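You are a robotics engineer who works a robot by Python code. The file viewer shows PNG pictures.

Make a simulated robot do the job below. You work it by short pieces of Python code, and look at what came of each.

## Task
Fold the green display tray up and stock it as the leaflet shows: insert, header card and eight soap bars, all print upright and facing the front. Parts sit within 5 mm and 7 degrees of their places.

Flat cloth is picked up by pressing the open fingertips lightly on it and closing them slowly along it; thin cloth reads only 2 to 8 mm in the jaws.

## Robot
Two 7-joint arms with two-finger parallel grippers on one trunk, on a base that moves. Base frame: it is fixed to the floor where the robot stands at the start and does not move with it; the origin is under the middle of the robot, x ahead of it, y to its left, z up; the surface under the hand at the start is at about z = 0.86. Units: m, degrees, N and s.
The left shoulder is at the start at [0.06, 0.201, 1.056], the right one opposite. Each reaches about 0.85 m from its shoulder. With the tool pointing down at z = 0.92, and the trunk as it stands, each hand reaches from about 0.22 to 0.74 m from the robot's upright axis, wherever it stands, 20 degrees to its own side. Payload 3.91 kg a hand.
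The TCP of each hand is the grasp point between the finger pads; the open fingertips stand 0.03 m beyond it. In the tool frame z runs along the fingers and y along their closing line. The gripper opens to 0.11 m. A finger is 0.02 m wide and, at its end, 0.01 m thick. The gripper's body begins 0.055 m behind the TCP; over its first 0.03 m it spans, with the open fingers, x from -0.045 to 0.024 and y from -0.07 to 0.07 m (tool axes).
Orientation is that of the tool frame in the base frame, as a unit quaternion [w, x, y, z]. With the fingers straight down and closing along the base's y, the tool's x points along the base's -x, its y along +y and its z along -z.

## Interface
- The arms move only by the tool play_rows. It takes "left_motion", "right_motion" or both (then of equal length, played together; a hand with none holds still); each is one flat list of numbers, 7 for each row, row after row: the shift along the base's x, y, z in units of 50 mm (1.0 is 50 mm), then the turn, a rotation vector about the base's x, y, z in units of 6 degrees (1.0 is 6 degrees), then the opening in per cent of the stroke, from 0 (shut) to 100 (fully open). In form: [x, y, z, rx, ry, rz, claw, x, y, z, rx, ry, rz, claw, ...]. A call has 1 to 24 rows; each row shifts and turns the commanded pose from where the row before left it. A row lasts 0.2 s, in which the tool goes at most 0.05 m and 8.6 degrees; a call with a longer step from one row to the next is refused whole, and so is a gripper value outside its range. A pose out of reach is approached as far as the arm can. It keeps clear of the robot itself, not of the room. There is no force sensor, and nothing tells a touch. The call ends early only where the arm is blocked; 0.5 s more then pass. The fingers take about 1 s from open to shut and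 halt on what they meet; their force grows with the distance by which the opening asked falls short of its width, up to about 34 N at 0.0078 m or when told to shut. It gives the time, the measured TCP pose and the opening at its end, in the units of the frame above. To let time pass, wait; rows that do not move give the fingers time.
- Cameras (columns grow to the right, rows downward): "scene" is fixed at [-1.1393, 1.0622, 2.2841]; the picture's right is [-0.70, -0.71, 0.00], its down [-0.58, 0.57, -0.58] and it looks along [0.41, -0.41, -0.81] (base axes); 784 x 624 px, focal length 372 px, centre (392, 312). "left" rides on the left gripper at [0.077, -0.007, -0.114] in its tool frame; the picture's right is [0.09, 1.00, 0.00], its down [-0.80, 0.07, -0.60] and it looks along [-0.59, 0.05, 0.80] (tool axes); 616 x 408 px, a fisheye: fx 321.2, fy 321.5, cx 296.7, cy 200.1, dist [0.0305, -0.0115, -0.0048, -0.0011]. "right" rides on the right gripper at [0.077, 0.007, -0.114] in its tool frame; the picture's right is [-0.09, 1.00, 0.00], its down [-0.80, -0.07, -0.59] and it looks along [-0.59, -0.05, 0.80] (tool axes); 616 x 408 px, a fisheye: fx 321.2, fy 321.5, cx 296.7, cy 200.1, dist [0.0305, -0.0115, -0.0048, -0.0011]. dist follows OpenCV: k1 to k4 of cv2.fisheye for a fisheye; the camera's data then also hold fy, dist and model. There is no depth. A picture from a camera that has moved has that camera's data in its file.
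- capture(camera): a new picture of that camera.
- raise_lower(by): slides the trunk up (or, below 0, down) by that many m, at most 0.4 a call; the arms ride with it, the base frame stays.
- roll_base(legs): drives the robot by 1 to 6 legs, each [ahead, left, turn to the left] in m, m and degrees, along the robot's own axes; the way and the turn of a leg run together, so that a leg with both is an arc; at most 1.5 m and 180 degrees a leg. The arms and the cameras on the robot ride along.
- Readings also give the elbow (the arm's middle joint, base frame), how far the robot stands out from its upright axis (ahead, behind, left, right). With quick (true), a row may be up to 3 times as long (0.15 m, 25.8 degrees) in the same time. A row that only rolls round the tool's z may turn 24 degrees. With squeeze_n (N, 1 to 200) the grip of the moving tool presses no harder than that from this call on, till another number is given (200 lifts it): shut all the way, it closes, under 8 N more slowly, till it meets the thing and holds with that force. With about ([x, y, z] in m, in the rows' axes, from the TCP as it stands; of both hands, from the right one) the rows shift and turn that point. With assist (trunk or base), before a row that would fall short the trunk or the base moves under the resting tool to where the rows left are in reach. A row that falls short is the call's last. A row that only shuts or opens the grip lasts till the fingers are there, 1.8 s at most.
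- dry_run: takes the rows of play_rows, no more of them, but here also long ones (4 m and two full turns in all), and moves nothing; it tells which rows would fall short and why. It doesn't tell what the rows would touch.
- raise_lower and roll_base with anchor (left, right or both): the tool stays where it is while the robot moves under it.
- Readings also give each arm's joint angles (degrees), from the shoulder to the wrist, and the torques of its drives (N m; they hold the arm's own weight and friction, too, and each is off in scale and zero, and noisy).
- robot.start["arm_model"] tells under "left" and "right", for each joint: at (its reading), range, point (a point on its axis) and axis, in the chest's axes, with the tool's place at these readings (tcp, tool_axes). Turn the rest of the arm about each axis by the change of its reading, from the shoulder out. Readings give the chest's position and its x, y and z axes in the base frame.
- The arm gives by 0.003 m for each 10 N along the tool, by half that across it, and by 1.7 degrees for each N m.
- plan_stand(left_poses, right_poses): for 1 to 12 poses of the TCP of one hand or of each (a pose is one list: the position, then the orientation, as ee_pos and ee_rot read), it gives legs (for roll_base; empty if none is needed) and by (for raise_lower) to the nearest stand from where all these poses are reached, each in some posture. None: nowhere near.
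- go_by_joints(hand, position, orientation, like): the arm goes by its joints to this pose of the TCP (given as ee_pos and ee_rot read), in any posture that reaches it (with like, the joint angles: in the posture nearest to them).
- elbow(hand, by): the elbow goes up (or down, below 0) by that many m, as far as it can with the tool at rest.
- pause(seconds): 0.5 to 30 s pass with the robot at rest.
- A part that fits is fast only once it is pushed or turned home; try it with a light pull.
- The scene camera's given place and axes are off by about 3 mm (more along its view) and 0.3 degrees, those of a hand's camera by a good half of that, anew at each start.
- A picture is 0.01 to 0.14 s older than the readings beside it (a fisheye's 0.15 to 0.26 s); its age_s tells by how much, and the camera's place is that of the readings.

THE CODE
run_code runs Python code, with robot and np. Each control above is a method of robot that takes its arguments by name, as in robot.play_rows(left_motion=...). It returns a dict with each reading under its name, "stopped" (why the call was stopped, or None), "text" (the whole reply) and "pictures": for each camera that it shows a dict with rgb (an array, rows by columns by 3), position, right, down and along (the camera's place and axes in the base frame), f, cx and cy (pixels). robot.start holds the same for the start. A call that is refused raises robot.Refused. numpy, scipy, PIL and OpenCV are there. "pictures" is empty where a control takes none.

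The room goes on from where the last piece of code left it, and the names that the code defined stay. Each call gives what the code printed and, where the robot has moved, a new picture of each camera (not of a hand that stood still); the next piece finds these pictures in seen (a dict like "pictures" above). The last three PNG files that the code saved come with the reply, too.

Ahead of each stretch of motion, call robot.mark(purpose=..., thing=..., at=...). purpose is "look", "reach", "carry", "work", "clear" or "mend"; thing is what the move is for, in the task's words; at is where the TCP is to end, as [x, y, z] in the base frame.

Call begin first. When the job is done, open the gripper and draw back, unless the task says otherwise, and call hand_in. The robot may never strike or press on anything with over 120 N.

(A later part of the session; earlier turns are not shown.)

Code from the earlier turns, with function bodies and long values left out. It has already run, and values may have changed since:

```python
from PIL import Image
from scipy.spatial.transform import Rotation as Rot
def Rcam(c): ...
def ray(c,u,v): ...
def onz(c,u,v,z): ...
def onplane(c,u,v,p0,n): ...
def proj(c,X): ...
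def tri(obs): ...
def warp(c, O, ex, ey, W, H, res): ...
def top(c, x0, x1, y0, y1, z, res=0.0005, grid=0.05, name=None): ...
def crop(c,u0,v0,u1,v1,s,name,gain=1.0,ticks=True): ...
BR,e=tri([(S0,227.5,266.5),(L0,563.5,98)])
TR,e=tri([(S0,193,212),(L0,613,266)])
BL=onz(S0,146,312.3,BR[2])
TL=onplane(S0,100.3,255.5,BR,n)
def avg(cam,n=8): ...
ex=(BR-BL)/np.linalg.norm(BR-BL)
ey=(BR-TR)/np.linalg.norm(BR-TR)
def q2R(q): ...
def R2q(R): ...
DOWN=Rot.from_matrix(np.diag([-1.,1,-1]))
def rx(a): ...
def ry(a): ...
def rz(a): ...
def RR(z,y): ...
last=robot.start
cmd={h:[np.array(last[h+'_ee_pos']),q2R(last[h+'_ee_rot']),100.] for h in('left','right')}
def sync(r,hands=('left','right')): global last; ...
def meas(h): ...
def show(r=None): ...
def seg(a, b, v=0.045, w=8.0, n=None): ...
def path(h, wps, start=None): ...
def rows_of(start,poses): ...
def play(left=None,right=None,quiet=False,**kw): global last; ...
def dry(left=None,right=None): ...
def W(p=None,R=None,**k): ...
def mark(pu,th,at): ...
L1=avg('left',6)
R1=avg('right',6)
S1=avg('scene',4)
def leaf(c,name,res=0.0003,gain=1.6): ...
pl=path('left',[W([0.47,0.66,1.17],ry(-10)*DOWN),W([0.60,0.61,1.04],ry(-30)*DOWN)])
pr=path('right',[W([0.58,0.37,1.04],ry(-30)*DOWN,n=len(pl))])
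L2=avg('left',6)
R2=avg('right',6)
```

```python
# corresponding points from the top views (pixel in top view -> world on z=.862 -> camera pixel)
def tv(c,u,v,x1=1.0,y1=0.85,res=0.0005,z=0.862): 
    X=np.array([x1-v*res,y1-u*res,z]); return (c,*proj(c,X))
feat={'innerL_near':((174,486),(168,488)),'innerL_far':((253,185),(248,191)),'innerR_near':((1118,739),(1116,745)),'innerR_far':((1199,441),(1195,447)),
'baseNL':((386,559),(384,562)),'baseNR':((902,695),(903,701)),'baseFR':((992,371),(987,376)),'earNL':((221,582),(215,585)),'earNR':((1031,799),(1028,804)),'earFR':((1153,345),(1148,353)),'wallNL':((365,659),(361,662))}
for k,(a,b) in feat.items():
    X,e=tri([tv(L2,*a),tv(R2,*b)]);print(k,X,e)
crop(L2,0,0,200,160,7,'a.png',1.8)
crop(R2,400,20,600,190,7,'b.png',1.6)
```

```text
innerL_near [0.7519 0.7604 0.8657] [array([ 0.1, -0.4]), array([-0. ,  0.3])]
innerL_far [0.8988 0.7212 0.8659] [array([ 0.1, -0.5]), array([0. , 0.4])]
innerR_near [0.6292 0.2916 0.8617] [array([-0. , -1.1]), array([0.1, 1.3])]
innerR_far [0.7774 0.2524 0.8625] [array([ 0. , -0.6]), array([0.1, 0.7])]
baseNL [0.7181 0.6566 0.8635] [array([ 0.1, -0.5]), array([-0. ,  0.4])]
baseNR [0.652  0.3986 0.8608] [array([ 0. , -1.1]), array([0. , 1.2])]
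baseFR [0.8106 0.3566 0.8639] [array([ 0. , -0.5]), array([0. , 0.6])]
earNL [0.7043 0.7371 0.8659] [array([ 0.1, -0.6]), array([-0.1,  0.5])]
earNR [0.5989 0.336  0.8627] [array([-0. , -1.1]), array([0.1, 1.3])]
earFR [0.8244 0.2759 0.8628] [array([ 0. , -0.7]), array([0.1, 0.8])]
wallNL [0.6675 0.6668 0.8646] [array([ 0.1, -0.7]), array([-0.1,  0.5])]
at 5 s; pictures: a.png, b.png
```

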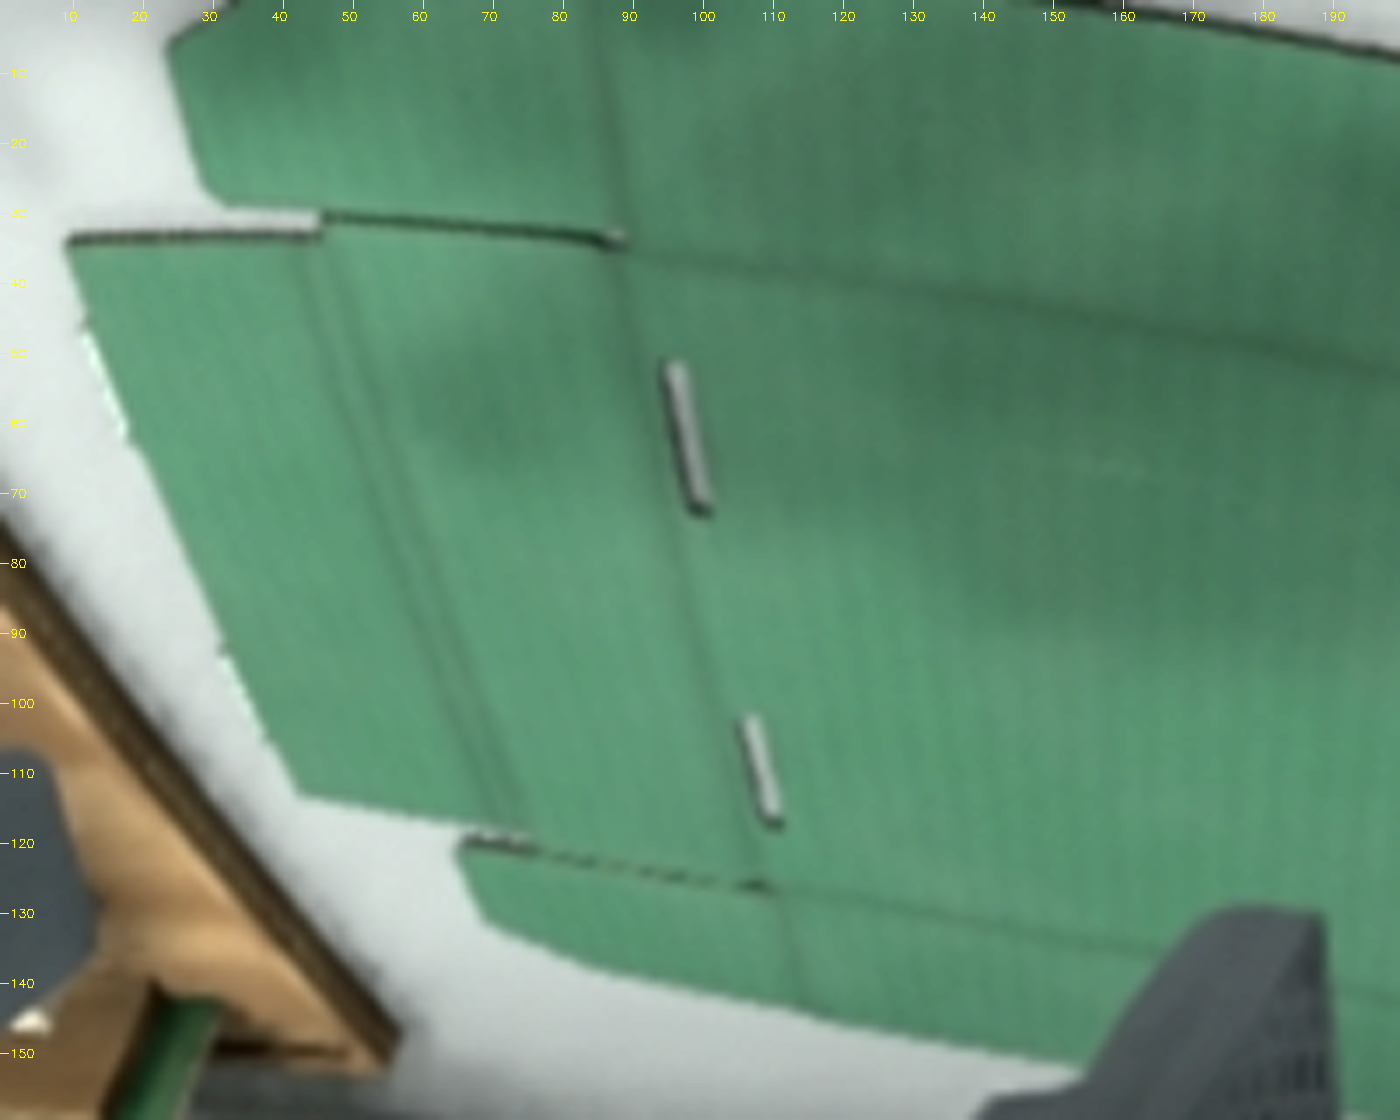

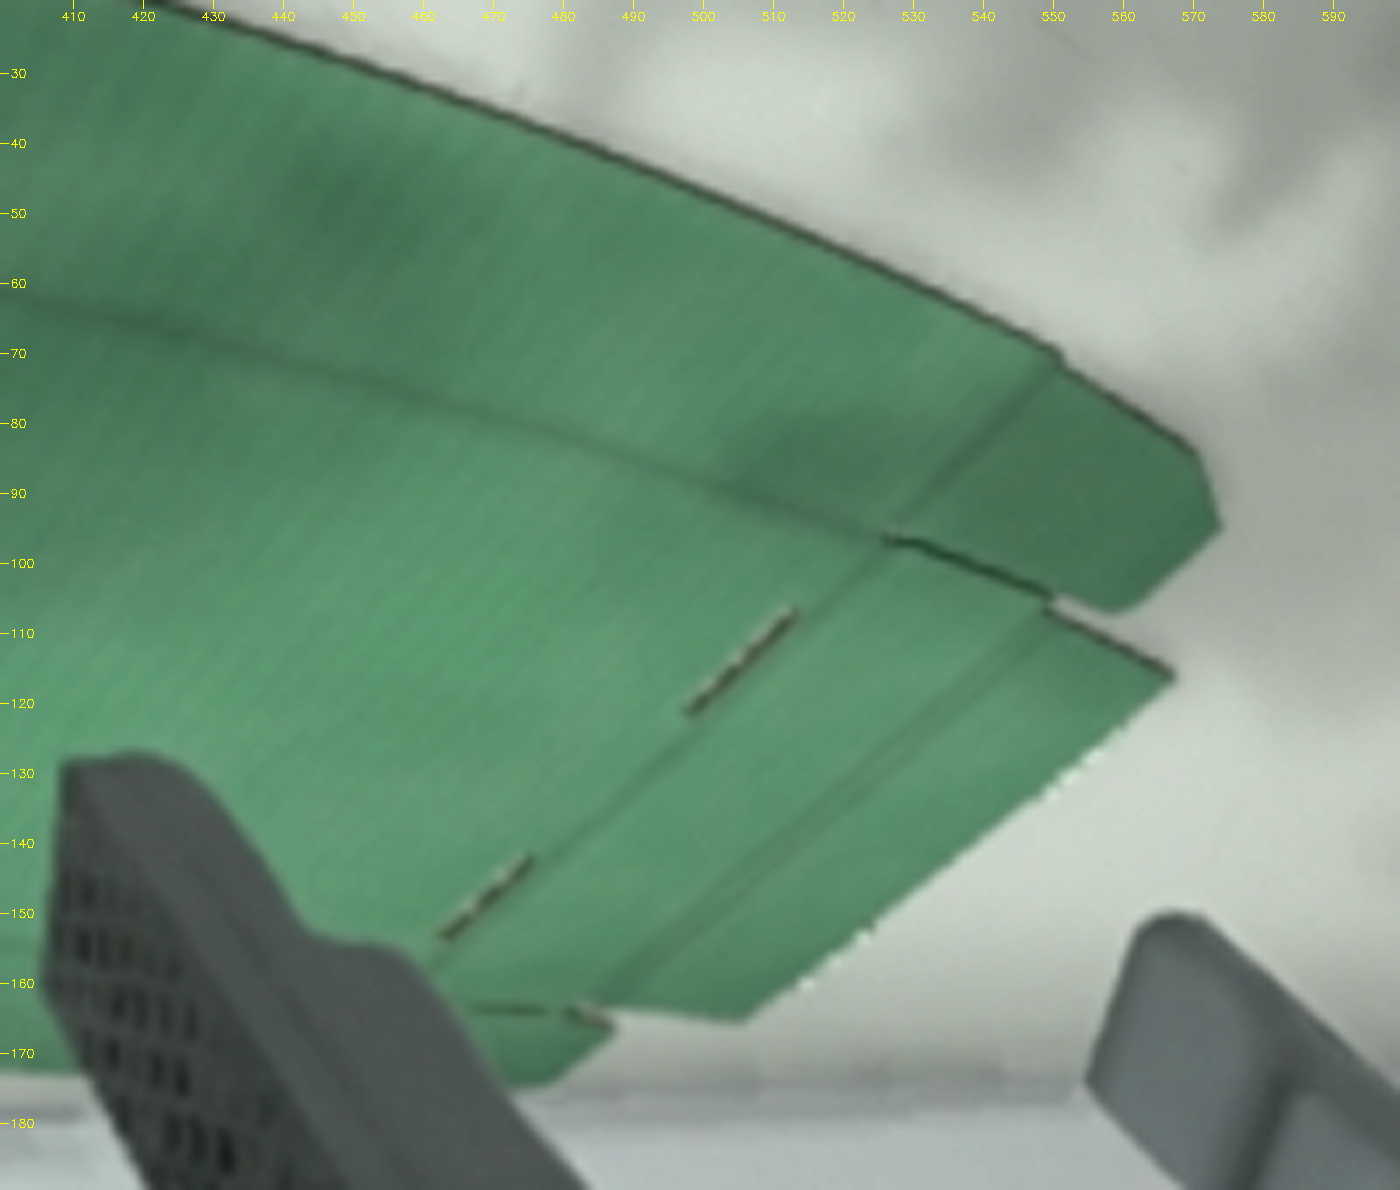

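```python
class Tray: pass
T=Tray(); T.c=np.array([0.7657,0.506]); T.psi=-14.7
def B(u,v,z):
    a=np.radians(T.psi); ev=np.array([np.cos(a),np.sin(a)]); eu=np.array([-np.sin(a),np.cos(a)])
    p=T.c+u*eu+v*ev; return np.array([p[0],p[1],z])
def invB(p):
    a=np.radians(T.psi); ev=np.array([np.cos(a),np.sin(a)]); eu=np.array([-np.sin(a),np.cos(a)])
    d=np.array(p[:2])-T.c; return np.array([d@eu,d@ev,p[2]])
RL=rz(T.psi-90)*DOWN
p=B(0.04,-0.078,0.903)
pl=path('left',[W(p+[-0.01,0,0.03],RL,g=55),W(p,v=0.015)])
dry(pl)
mark('reach','green display tray',p)
r=play(pl)
L3=avg('left',4);R3=avg('right',4)
crop(R3,330,0,580,200,5,'a.png',1.6)
crop(L3,100,0,500,240,3,'b.png',1.6)
```

```text
every row is in reach
t 9.5 stopped None
left [0.7021 0.5645 0.9036] err mm [1.7 0.  0.6] deg [ 0.   0.3 -0.3] w 0.0604 
   q [-3.8, 69.7, 22.3, 42.2, -41.3, 78.6, -80.7] elbow [0.4237, 0.6909, 1.1728] tq [-6.79, -19.22, 2.59, -4.59, 0.09, 0.1, -0.01]
right [0.58   0.3712 1.0389] err mm [ 0.   1.2 -1.1] deg [0.  0.3 0.4] w 0.11 
   q [-12.7, 27.0, 12.6, 100.2, -53.2, 43.6, 54.3] elbow [0.2555, 0.1946, 1.349] tq [-3.82, -12.07, 2.56, -5.54, -0.28, -0.24, 0.07]
at 10 s; pictures: scene, left, a.png, b.png
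```

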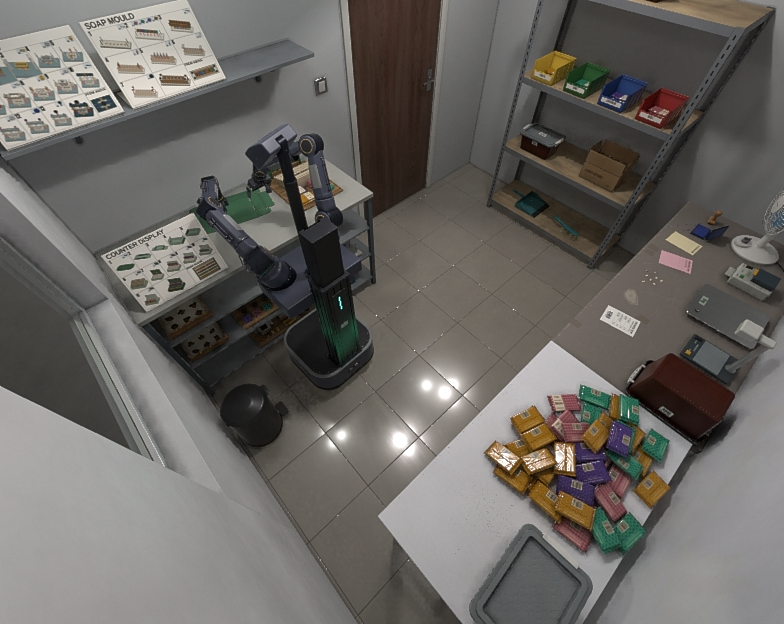

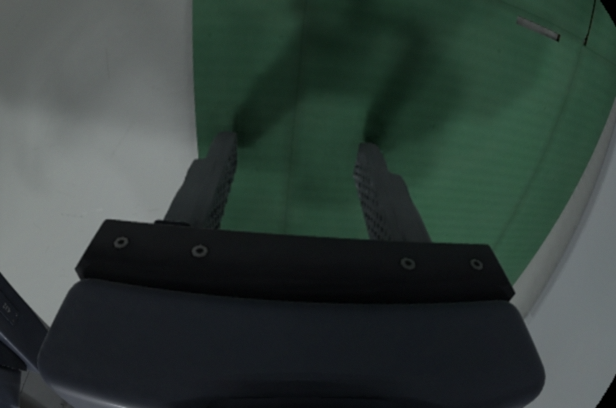

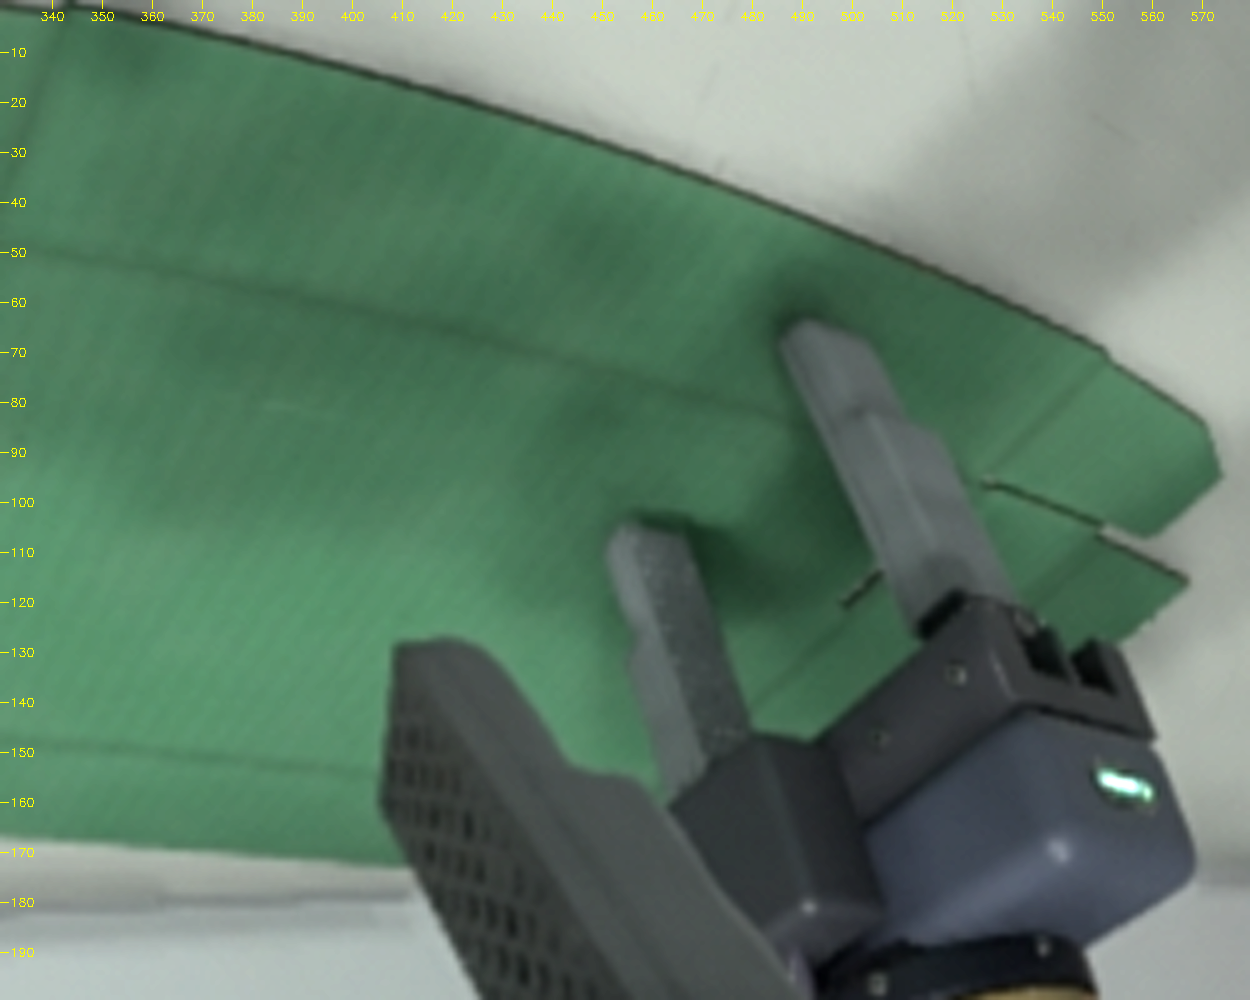

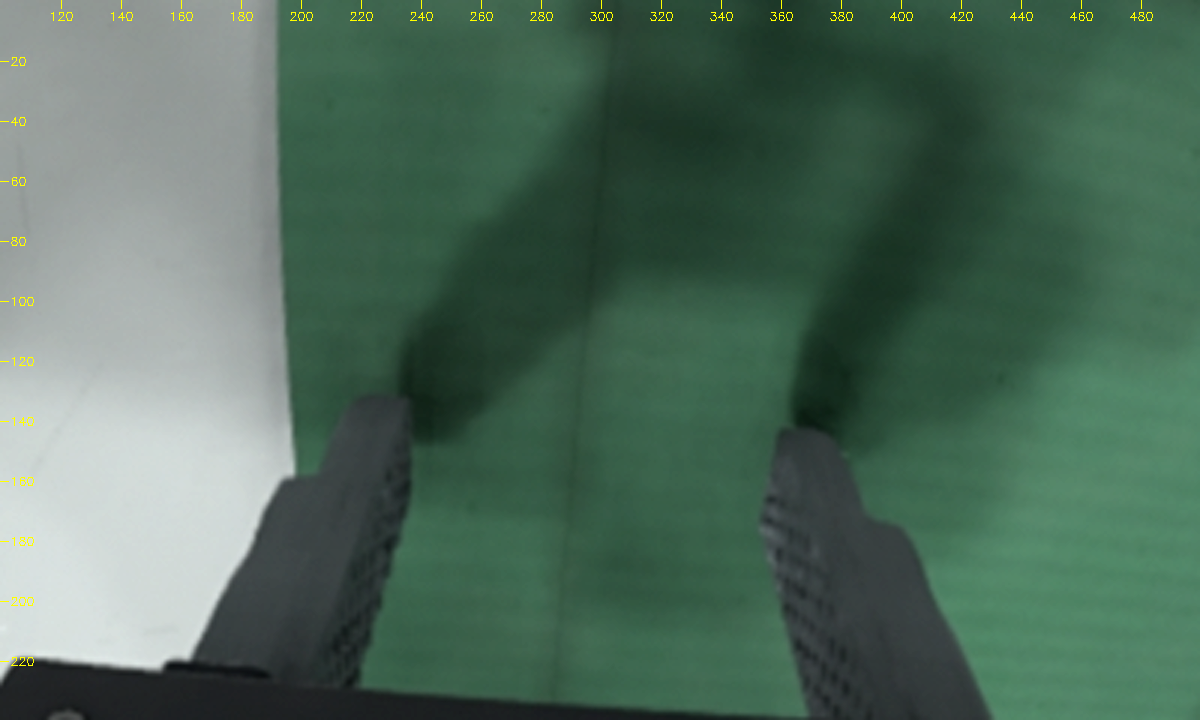

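```python
def segdist(a,b,c,d):
    t=np.linspace(0,1,60)[:,None];A=a+(b-a)*t;Cc=c+(d-c)*t
    return np.min(np.linalg.norm(A[:,None]-Cc[None],axis=2))
def leafclear():
    p,R=meas('left');w=p-R.apply([0,0,0.205]);e=np.array(last['left_elbow'])
    return round(min(segdist(e,w,TR,BR),segdist(e,w,TR,TL)),3)
print(leafclear())
mark('work','green display tray',B(0.04,-0.078,0.889))
for z in (0.893,0.890):
    r=play(path('left',[W(B(0.04,-0.078,z),v=0.005)]))
```

```text
0.094
t 10.4 stopped None
left [0.7004 0.5636 0.8939] err mm [-0.  -0.9  0.9] deg [-0.   0.3 -0.3] w 0.0604 
   q [-3.6, 70.5, 22.0, 42.5, -41.4, 77.5, -80.5] elbow [0.4212, 0.6919, 1.1732] tq [-6.07, -19.58, 2.42, -4.69, 0.0, -0.06, 0.03]
right [0.58   0.3712 1.0389] err mm [ 0.   1.2 -1.1] deg [0.  0.3 0.4] w 0.11 
   q [-12.7, 27.0, 12.6, 100.2, -53.2, 43.6, 54.3] elbow [0.2555, 0.1946, 1.349] tq [-3.8, -12.56, 2.48, -5.37, -0.3, -0.27, 0.06]
t 10.7 stopped None
left [0.701  0.564  0.8937] err mm [ 0.6 -0.5  3.7] deg [-0.   0.3 -0.3] w 0.0604 
   q [-3.5, 70.5, 22.0, 42.7, -41.5, 77.3, -80.4] elbow [0.4212, 0.6919, 1.1732] tq [-5.4, -18.22, 2.03, -4.21, -0.03, -0.11, 0.03]
right [0.5799 0.3712 1.0389] err mm [-0.1  1.2 -1.1] deg [0.  0.3 0.4] w 0.11 
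   q [-12.7, 27.0, 12.6, 100.2, -53.2, 43.6, 54.3] elbow [0.2555, 0.1946, 1.349] tq [-3.79, -11.97, 2.54, -5.57, -0.3, -0.24, 0.04]
at 11 s; pictures: scene, left
```

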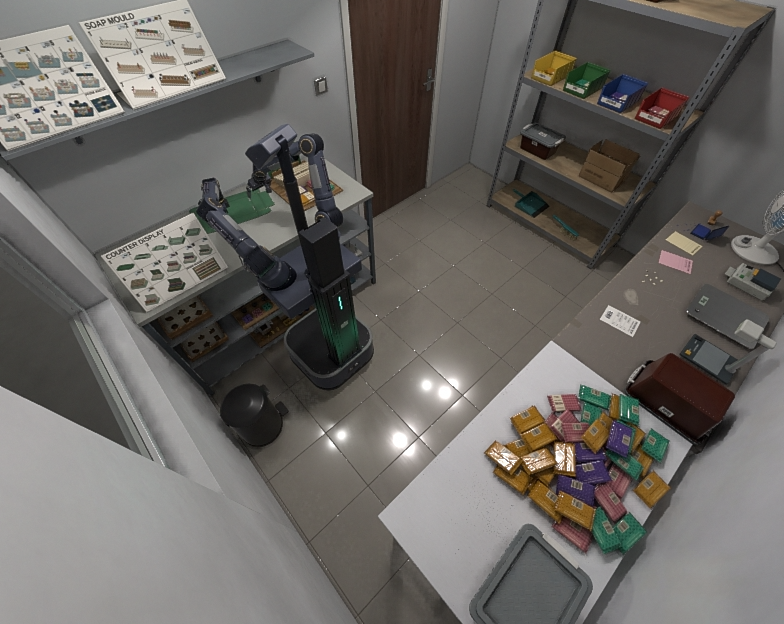

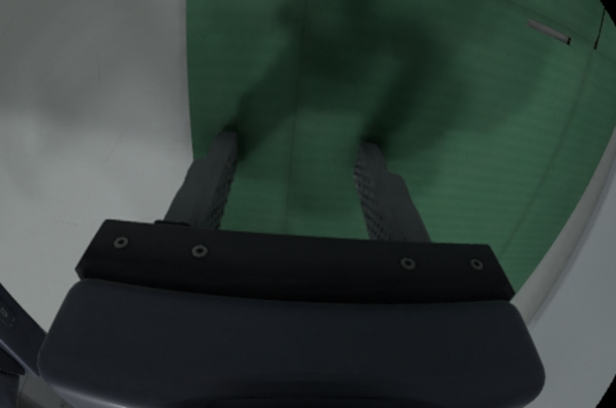

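```python
r=robot.capture(camera='left');print(r['text'])
r=play(path('left',[W(B(0.04,-0.078,0.888),n=2)]))
def tq(h,n=10):
    global last
    a=[]
    for i in range(n):
        r=robot.capture(camera=h); a.append(r[h+'_joint torques'])
    print(h,r[h+'_ee_pos'],np.round(np.mean(a,0),2)); return np.mean(a,0)
try: tq('left')
except Exception as e: print(e)
```

```text
taken
t 11.2 stopped None
left [0.7015 0.5632 0.8933] err mm [ 1.1 -1.3  5.3] deg [ 0.1 -0.1 -0.4] w 0.0601 
   q [-3.5, 70.7, 22.0, 42.4, -41.5, 77.2, -80.5] elbow [0.4229, 0.6906, 1.1672] tq [-5.28, -15.97, 1.87, -3.25, 0.12, 0.15, 0.08]
right [0.5798 0.3712 1.0389] err mm [-0.2  1.2 -1.1] deg [0.  0.3 0.4] w 0.11 
   q [-12.7, 27.1, 12.6, 100.2, -53.2, 43.6, 54.3] elbow [0.2555, 0.1946, 1.349] tq [-3.83, -11.5, 2.52, -5.75, -0.3, -0.27, 0.03]
'left_joint torques'
at 11 s; pictures: scene
```

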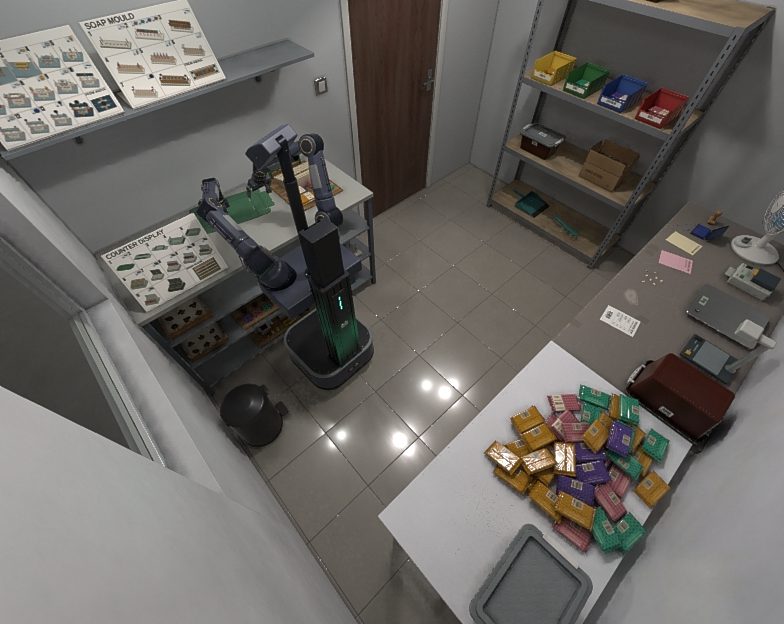

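```python
p=cmd['left'][0]+[-0.16,-0.012,0.0005]
mark('work','green display tray',p)
r=play(path('left',[W(d=[-0.01,-0.001,0],n=1),W(p+[0.008,0,0],v=0.02),W(p,n=1)]))
print(leafclear())
L4=avg('left',4);R4=avg('right',4);S4=avg('scene',3)
top(R4,0.4,0.85,0.15,0.85,0.8635,0.0005,0.05,'a.png')
top(L4,0.4,0.85,0.15,0.85,0.8635,0.0005,0.05,'b.png')
```

```text
t 13.7 stopped None
left [0.539  0.5525 0.8936] err mm [-1.4  0.   5.1] deg [-0.  -0.2 -0.3] w 0.0609 
   q [-0.9, 48.4, 22.4, 92.3, -44.0, 57.1, -58.4] elbow [0.3553, 0.7411, 1.2666] tq [-4.45, -12.94, 2.98, -3.07, 0.23, 0.28, 0.02]
right [0.5801 0.3713 1.0389] err mm [ 0.1  1.3 -1.1] deg [0.  0.3 0.4] w 0.11 
   q [-12.6, 27.1, 12.7, 100.0, -53.1, 43.7, 54.1] elbow [0.2555, 0.1946, 1.349] tq [-3.98, -11.99, 2.5, -5.49, -0.31, -0.27, 0.05]
0.136
at 14 s; pictures: scene, left, a.png, b.png
```

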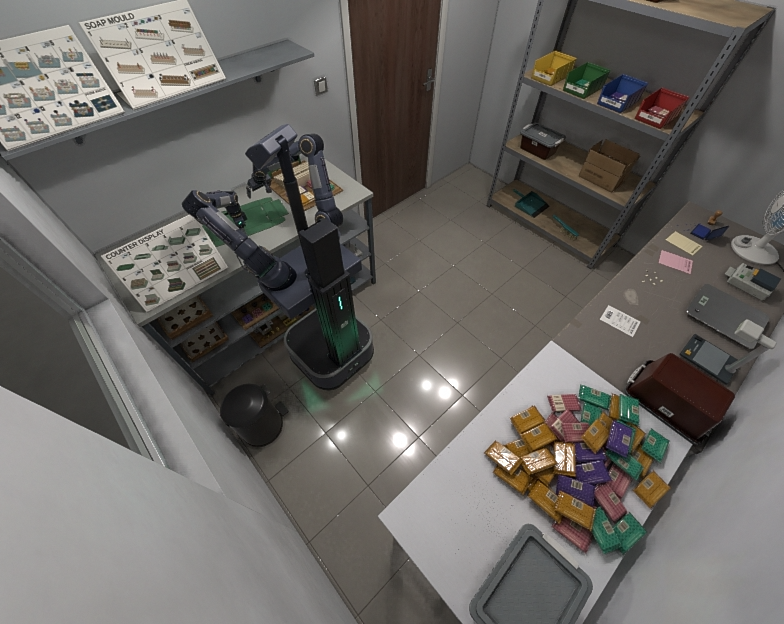

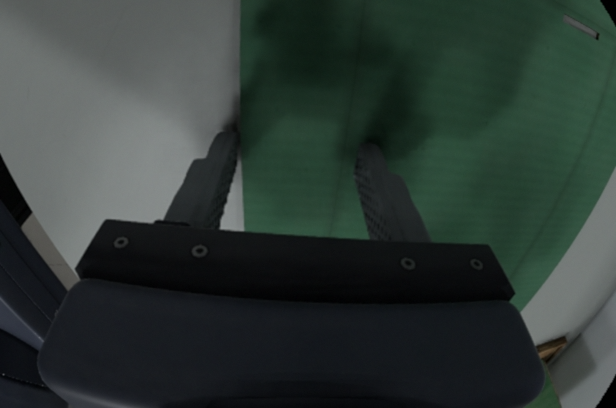

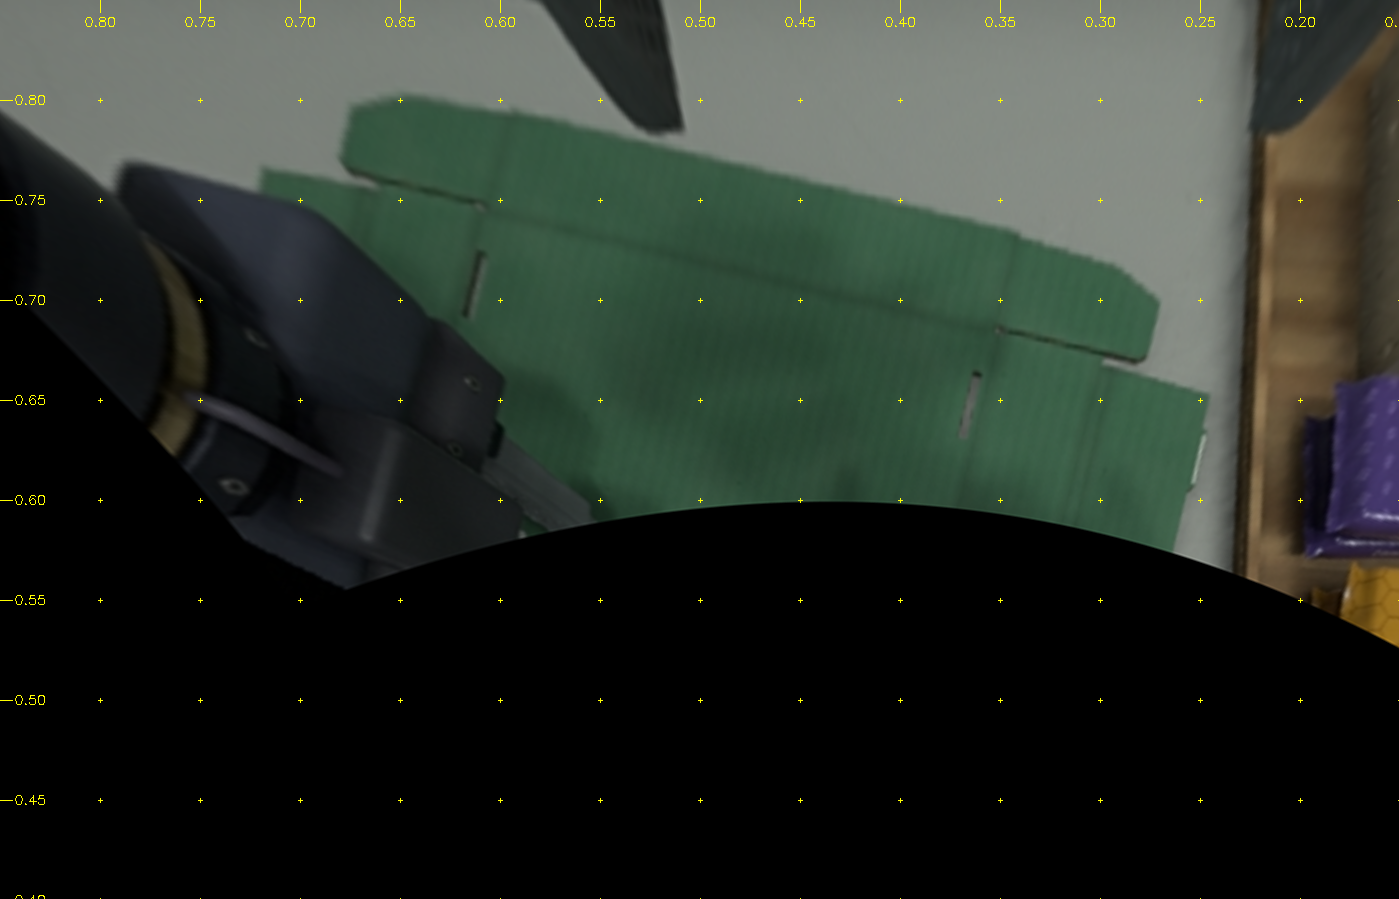

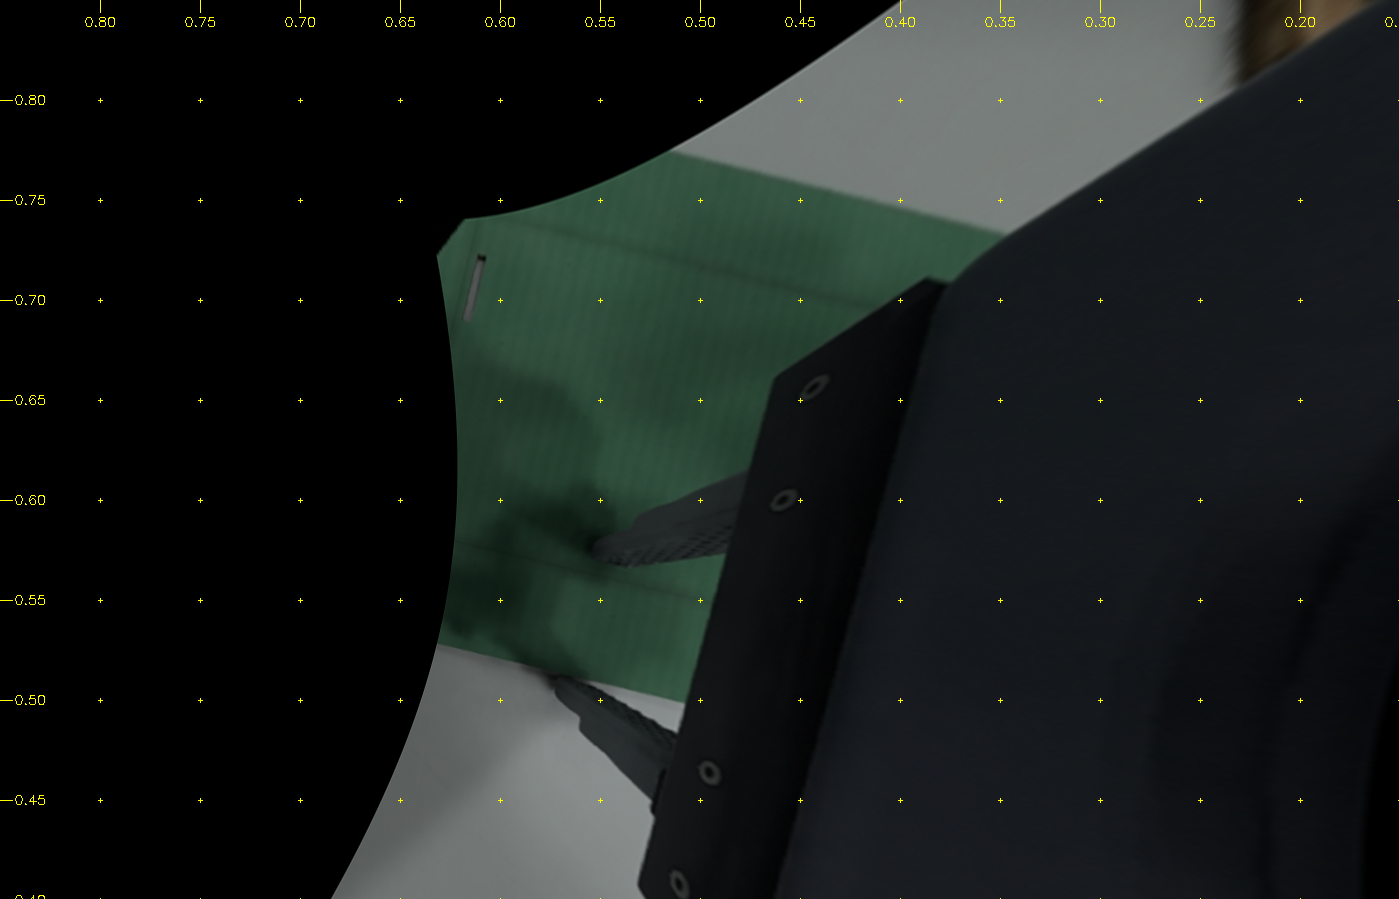

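```python
T.c=np.array([0.6354,0.4994]);T.psi=-13.8
print(invB(meas('left')[0]))
RRt=rz(T.psi+90)*DOWN
p=B(-0.09,0.01,0.886)
pr=path('right',[W(p+[0,0,0.035],RRt,g=72),W(p+[0,0,0.012],v=0.025),W(p,v=0.006)])
dry(right=pr)
mark('reach','green display tray',p)
r=play(right=pr)
L5=avg('left',4);R5=avg('right',4)
crop(L5,160,60,420,240,5,'a.png',2)
top(R5,0.45,0.8,0.25,0.6,0.8635,0.0004,0.05,'b.png')
```

```text
[ 0.0286 -0.1063  0.8936]
every row is in reach
t 16.6 stopped None
left [0.5385 0.5526 0.8937] err mm [-1.9  0.1  5.2] deg [ 0.1 -0.1 -0.4] w 0.0609 
   q [-0.9, 48.6, 22.3, 92.1, -44.0, 57.1, -58.5] elbow [0.3551, 0.7432, 1.2679] tq [-4.69, -12.7, 3.06, -3.17, 0.25, 0.4, -0.1]
right [0.6234 0.4111 0.8922] err mm [-0.2  1.5  6.2] deg [0.  0.  0.2] w 0.0789 
   q [-1.4, 61.7, 27.9, 68.0, -47.4, 69.0, -35.3] elbow [0.4047, 0.2213, 1.2078] tq [-3.09, -9.79, 0.29, -1.85, -0.16, -0.67, 0.0]
at 17 s; pictures: scene, right, a.png, b.png
```

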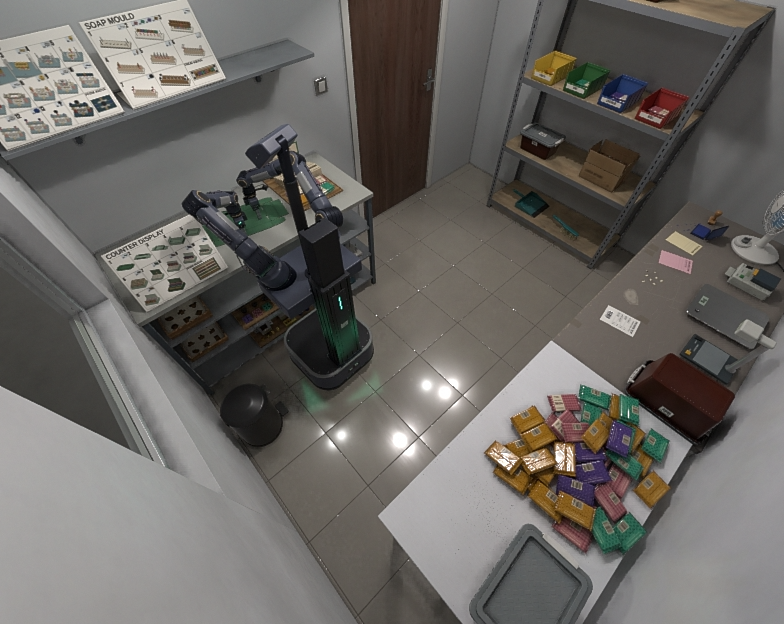

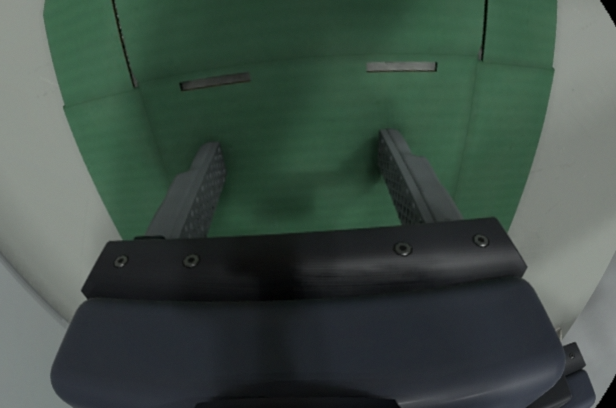

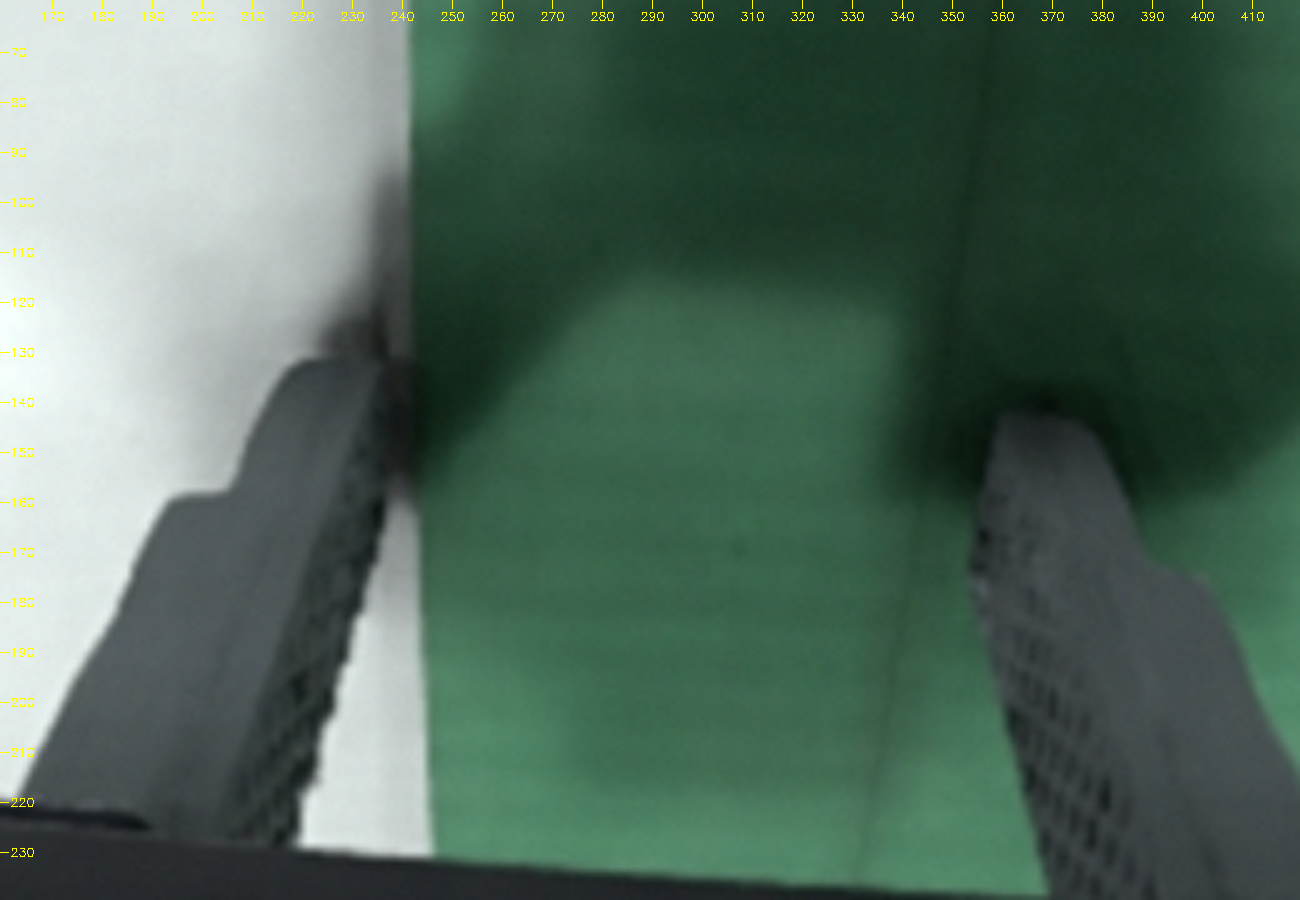

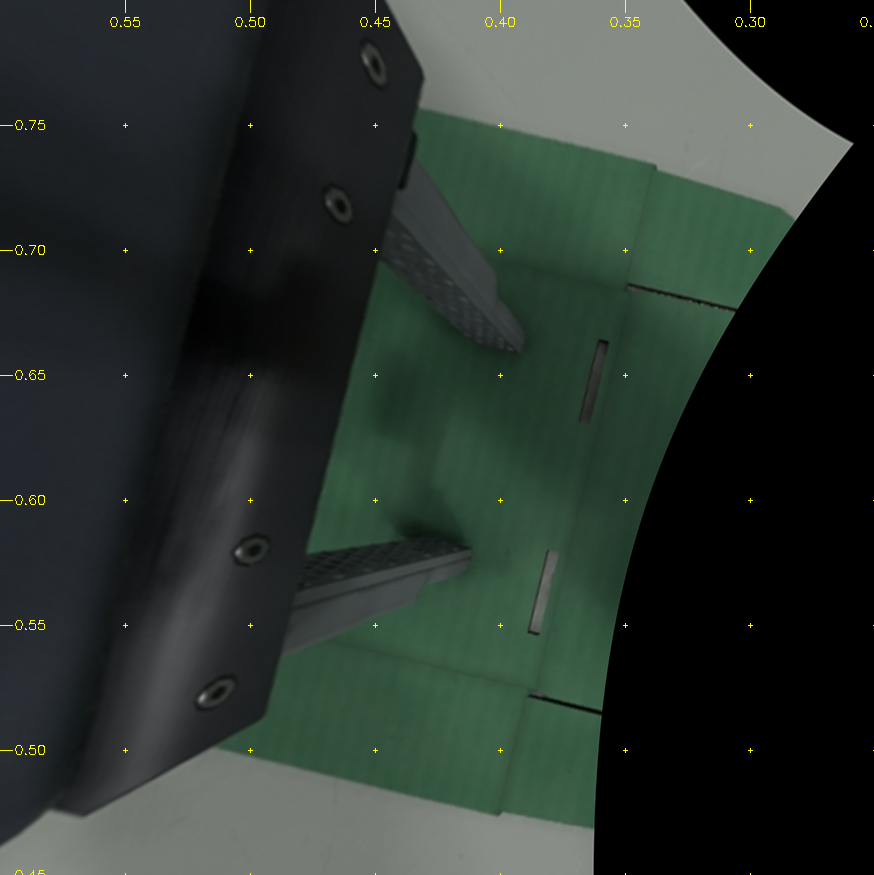

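```python
def EU(): a=np.radians(T.psi); return np.array([-np.sin(a),np.cos(a),0])
def EV(): a=np.radians(T.psi); return np.array([np.cos(a),np.sin(a),0])
def rax(ax,deg): return Rot.from_rotvec(np.array(ax)/np.linalg.norm(ax)*np.radians(deg))
def padpose(tip,R,g,side):
    # tip: lower edge of a pad face; side: direction (world) in which that finger lies from the TCP
    y=R.apply([0,1,0]); s=np.sign(y@np.array(side))
    return [np.array(tip)-R.apply([0,s*g*0.0011/2,0.03]),R,float(g)]
ZT={'left':0.8621,'right':0.8607}
RL=rax(EU(),-1.5)*rz(T.psi-90)*DOWN
u=0.0286;r0=0.0478
ps=[padpose(B(u,-0.1365,ZT['left']-0.002),RL,55,-EV()),padpose(B(u,-0.134,ZT['left']-0.0015),RL,55,-EV()),padpose(B(u,-0.0835-r0,ZT['left']-0.001),RL,55,-EV())]
ps+=[ps[-1]]
for th in np.radians([3,7,12,18,24,30,36]):
    ps.append(padpose(B(u,-0.0835-r0*np.cos(th),ZT['left']-0.001+r0*np.sin(th)),RL,55,-EV()))
mark('work','front wall of the tray',ps[-1][0])
r=play(ps)
L6=avg('left',3);R6=avg('right',3)
crop(L6,100,0,500,240,3,'a.png',2)
crop(R6,0,0,616,300,2,'b.png',1.6)
```

```text
t 19.2 stopped None
left [0.5532 0.5496 0.9228] err mm [1.  0.3 2.8] deg [-0.2  0.5 -0.3] w 0.0603 
   q [-1.8, 46.9, 23.4, 88.7, -42.0, 60.8, -59.6] elbow [0.3503, 0.7431, 1.2735] tq [-4.96, -14.48, 3.61, -4.51, 0.07, 0.1, -0.04]
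right [0.6234 0.4111 0.8921] err mm [-0.2  1.5  6.1] deg [0.  0.  0.2] w 0.0789 
   q [-1.5, 61.7, 27.9, 67.9, -47.4, 69.2, -35.4] elbow [0.4002, 0.2223, 1.2111] tq [-2.97, -10.84, 0.62, -2.05, -0.34, -0.59, 0.05]
at 19 s; pictures: scene, left, a.png, b.png
```

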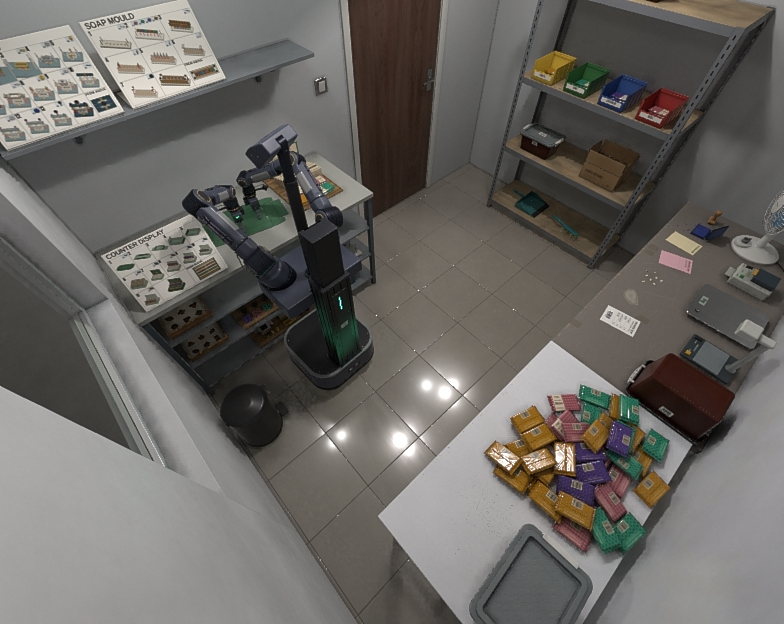

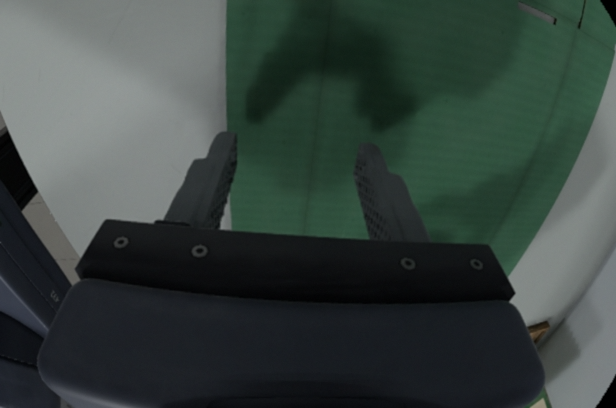

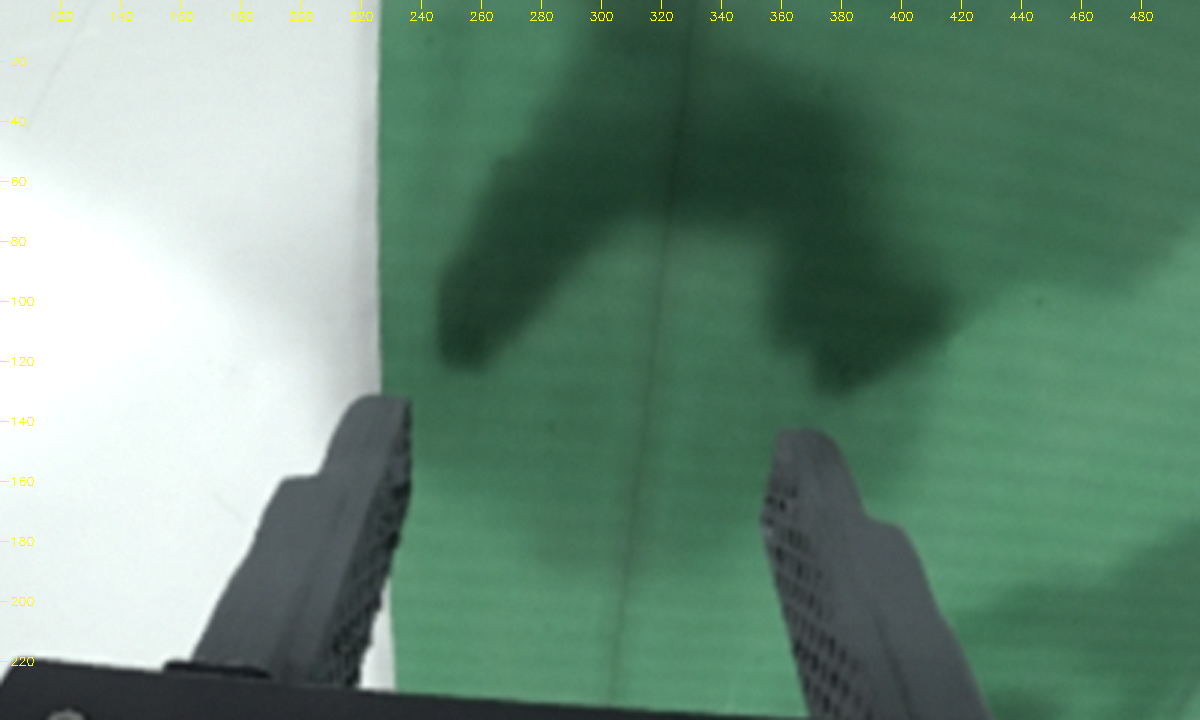

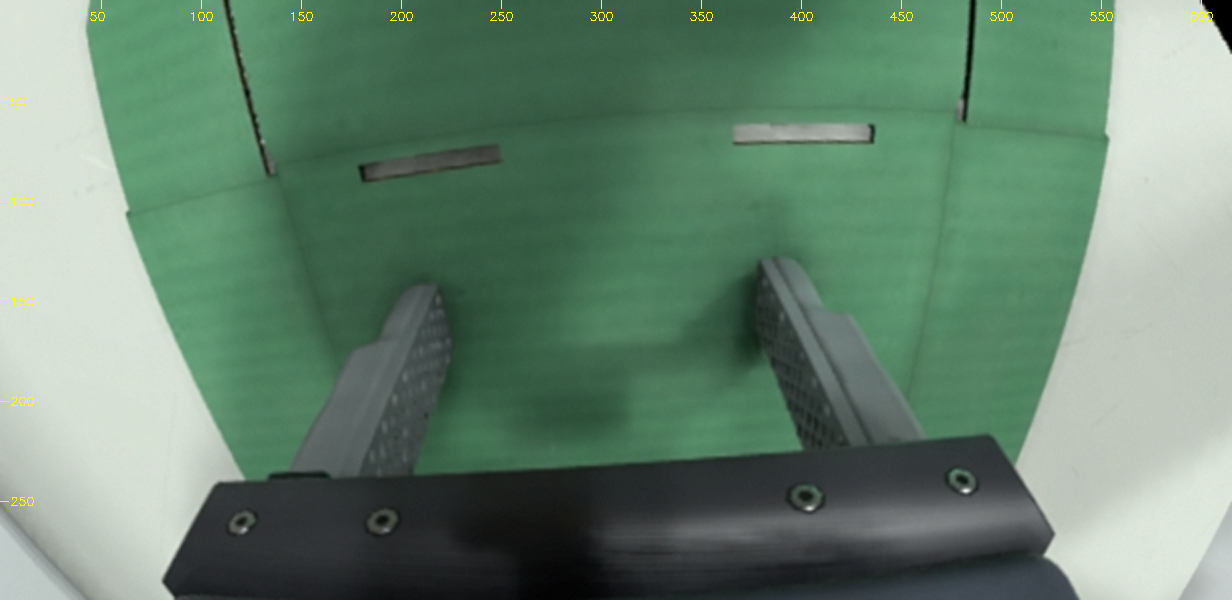

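```python
def tipof(h,side):
    p,R=meas(h); y=R.apply([0,1,0]); s=np.sign(y@np.array(side))
    return p+R.apply([0,s*last[h+'_grip_width']/2,0.03])
def rep(h,side): print(h,'pad tip (u,v,z)',invB(tipof(h,side)),'cmd err mm',np.round((meas(h)[0]-cmd[h][0])*1000,1),'tq',last[h+'_joint torques'],'w',last[h+'_grip_width'])
RL=rax(EU(),-2.5)*rz(T.psi-90)*DOWN
mark('mend','front wall of the tray',B(u,-0.105,0.892))
a=padpose(B(u,-0.139,0.868),RL,55,-EV());b=padpose(B(u,-0.139,0.8575),RL,55,-EV())
r=play(seg(cmd['left'],a,v=0.015)+seg(a,b,v=0.005),quiet=True);rep('left',-EV())
for v in(-0.134,-0.130):
    r=play(seg(cmd['left'],padpose(B(u,v,0.8575),RL,55,-EV()),n=2),quiet=True);rep('left',-EV())
L6=avg('left',3);R6=avg('right',3)
crop(L6,160,60,420,240,5,'a.png',2)
crop(R6,0,0,616,300,2,'b.png',1.6)
```

```text
left pad tip (u,v,z) [ 0.0273 -0.1382  0.8596] cmd err mm [ 0.4 -1.4  2. ] tq [-5.0, -13.05, 3.2, -3.33, -0.02, -0.16, 0.04] w 0.0603
left pad tip (u,v,z) [ 0.0267 -0.1342  0.8606] cmd err mm [-0.7 -1.8  3. ] tq [-4.19, -12.39, 2.87, -4.43, -0.15, -0.3, -0.11] w 0.0603
left pad tip (u,v,z) [ 0.0279 -0.1324  0.8608] cmd err mm [-2.3 -0.3  3.1] tq [-4.38, -12.57, 3.05, -6.36, -0.55, -1.33, 0.0] w 0.0605
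at 22 s; pictures: scene, left, a.png, b.png
```

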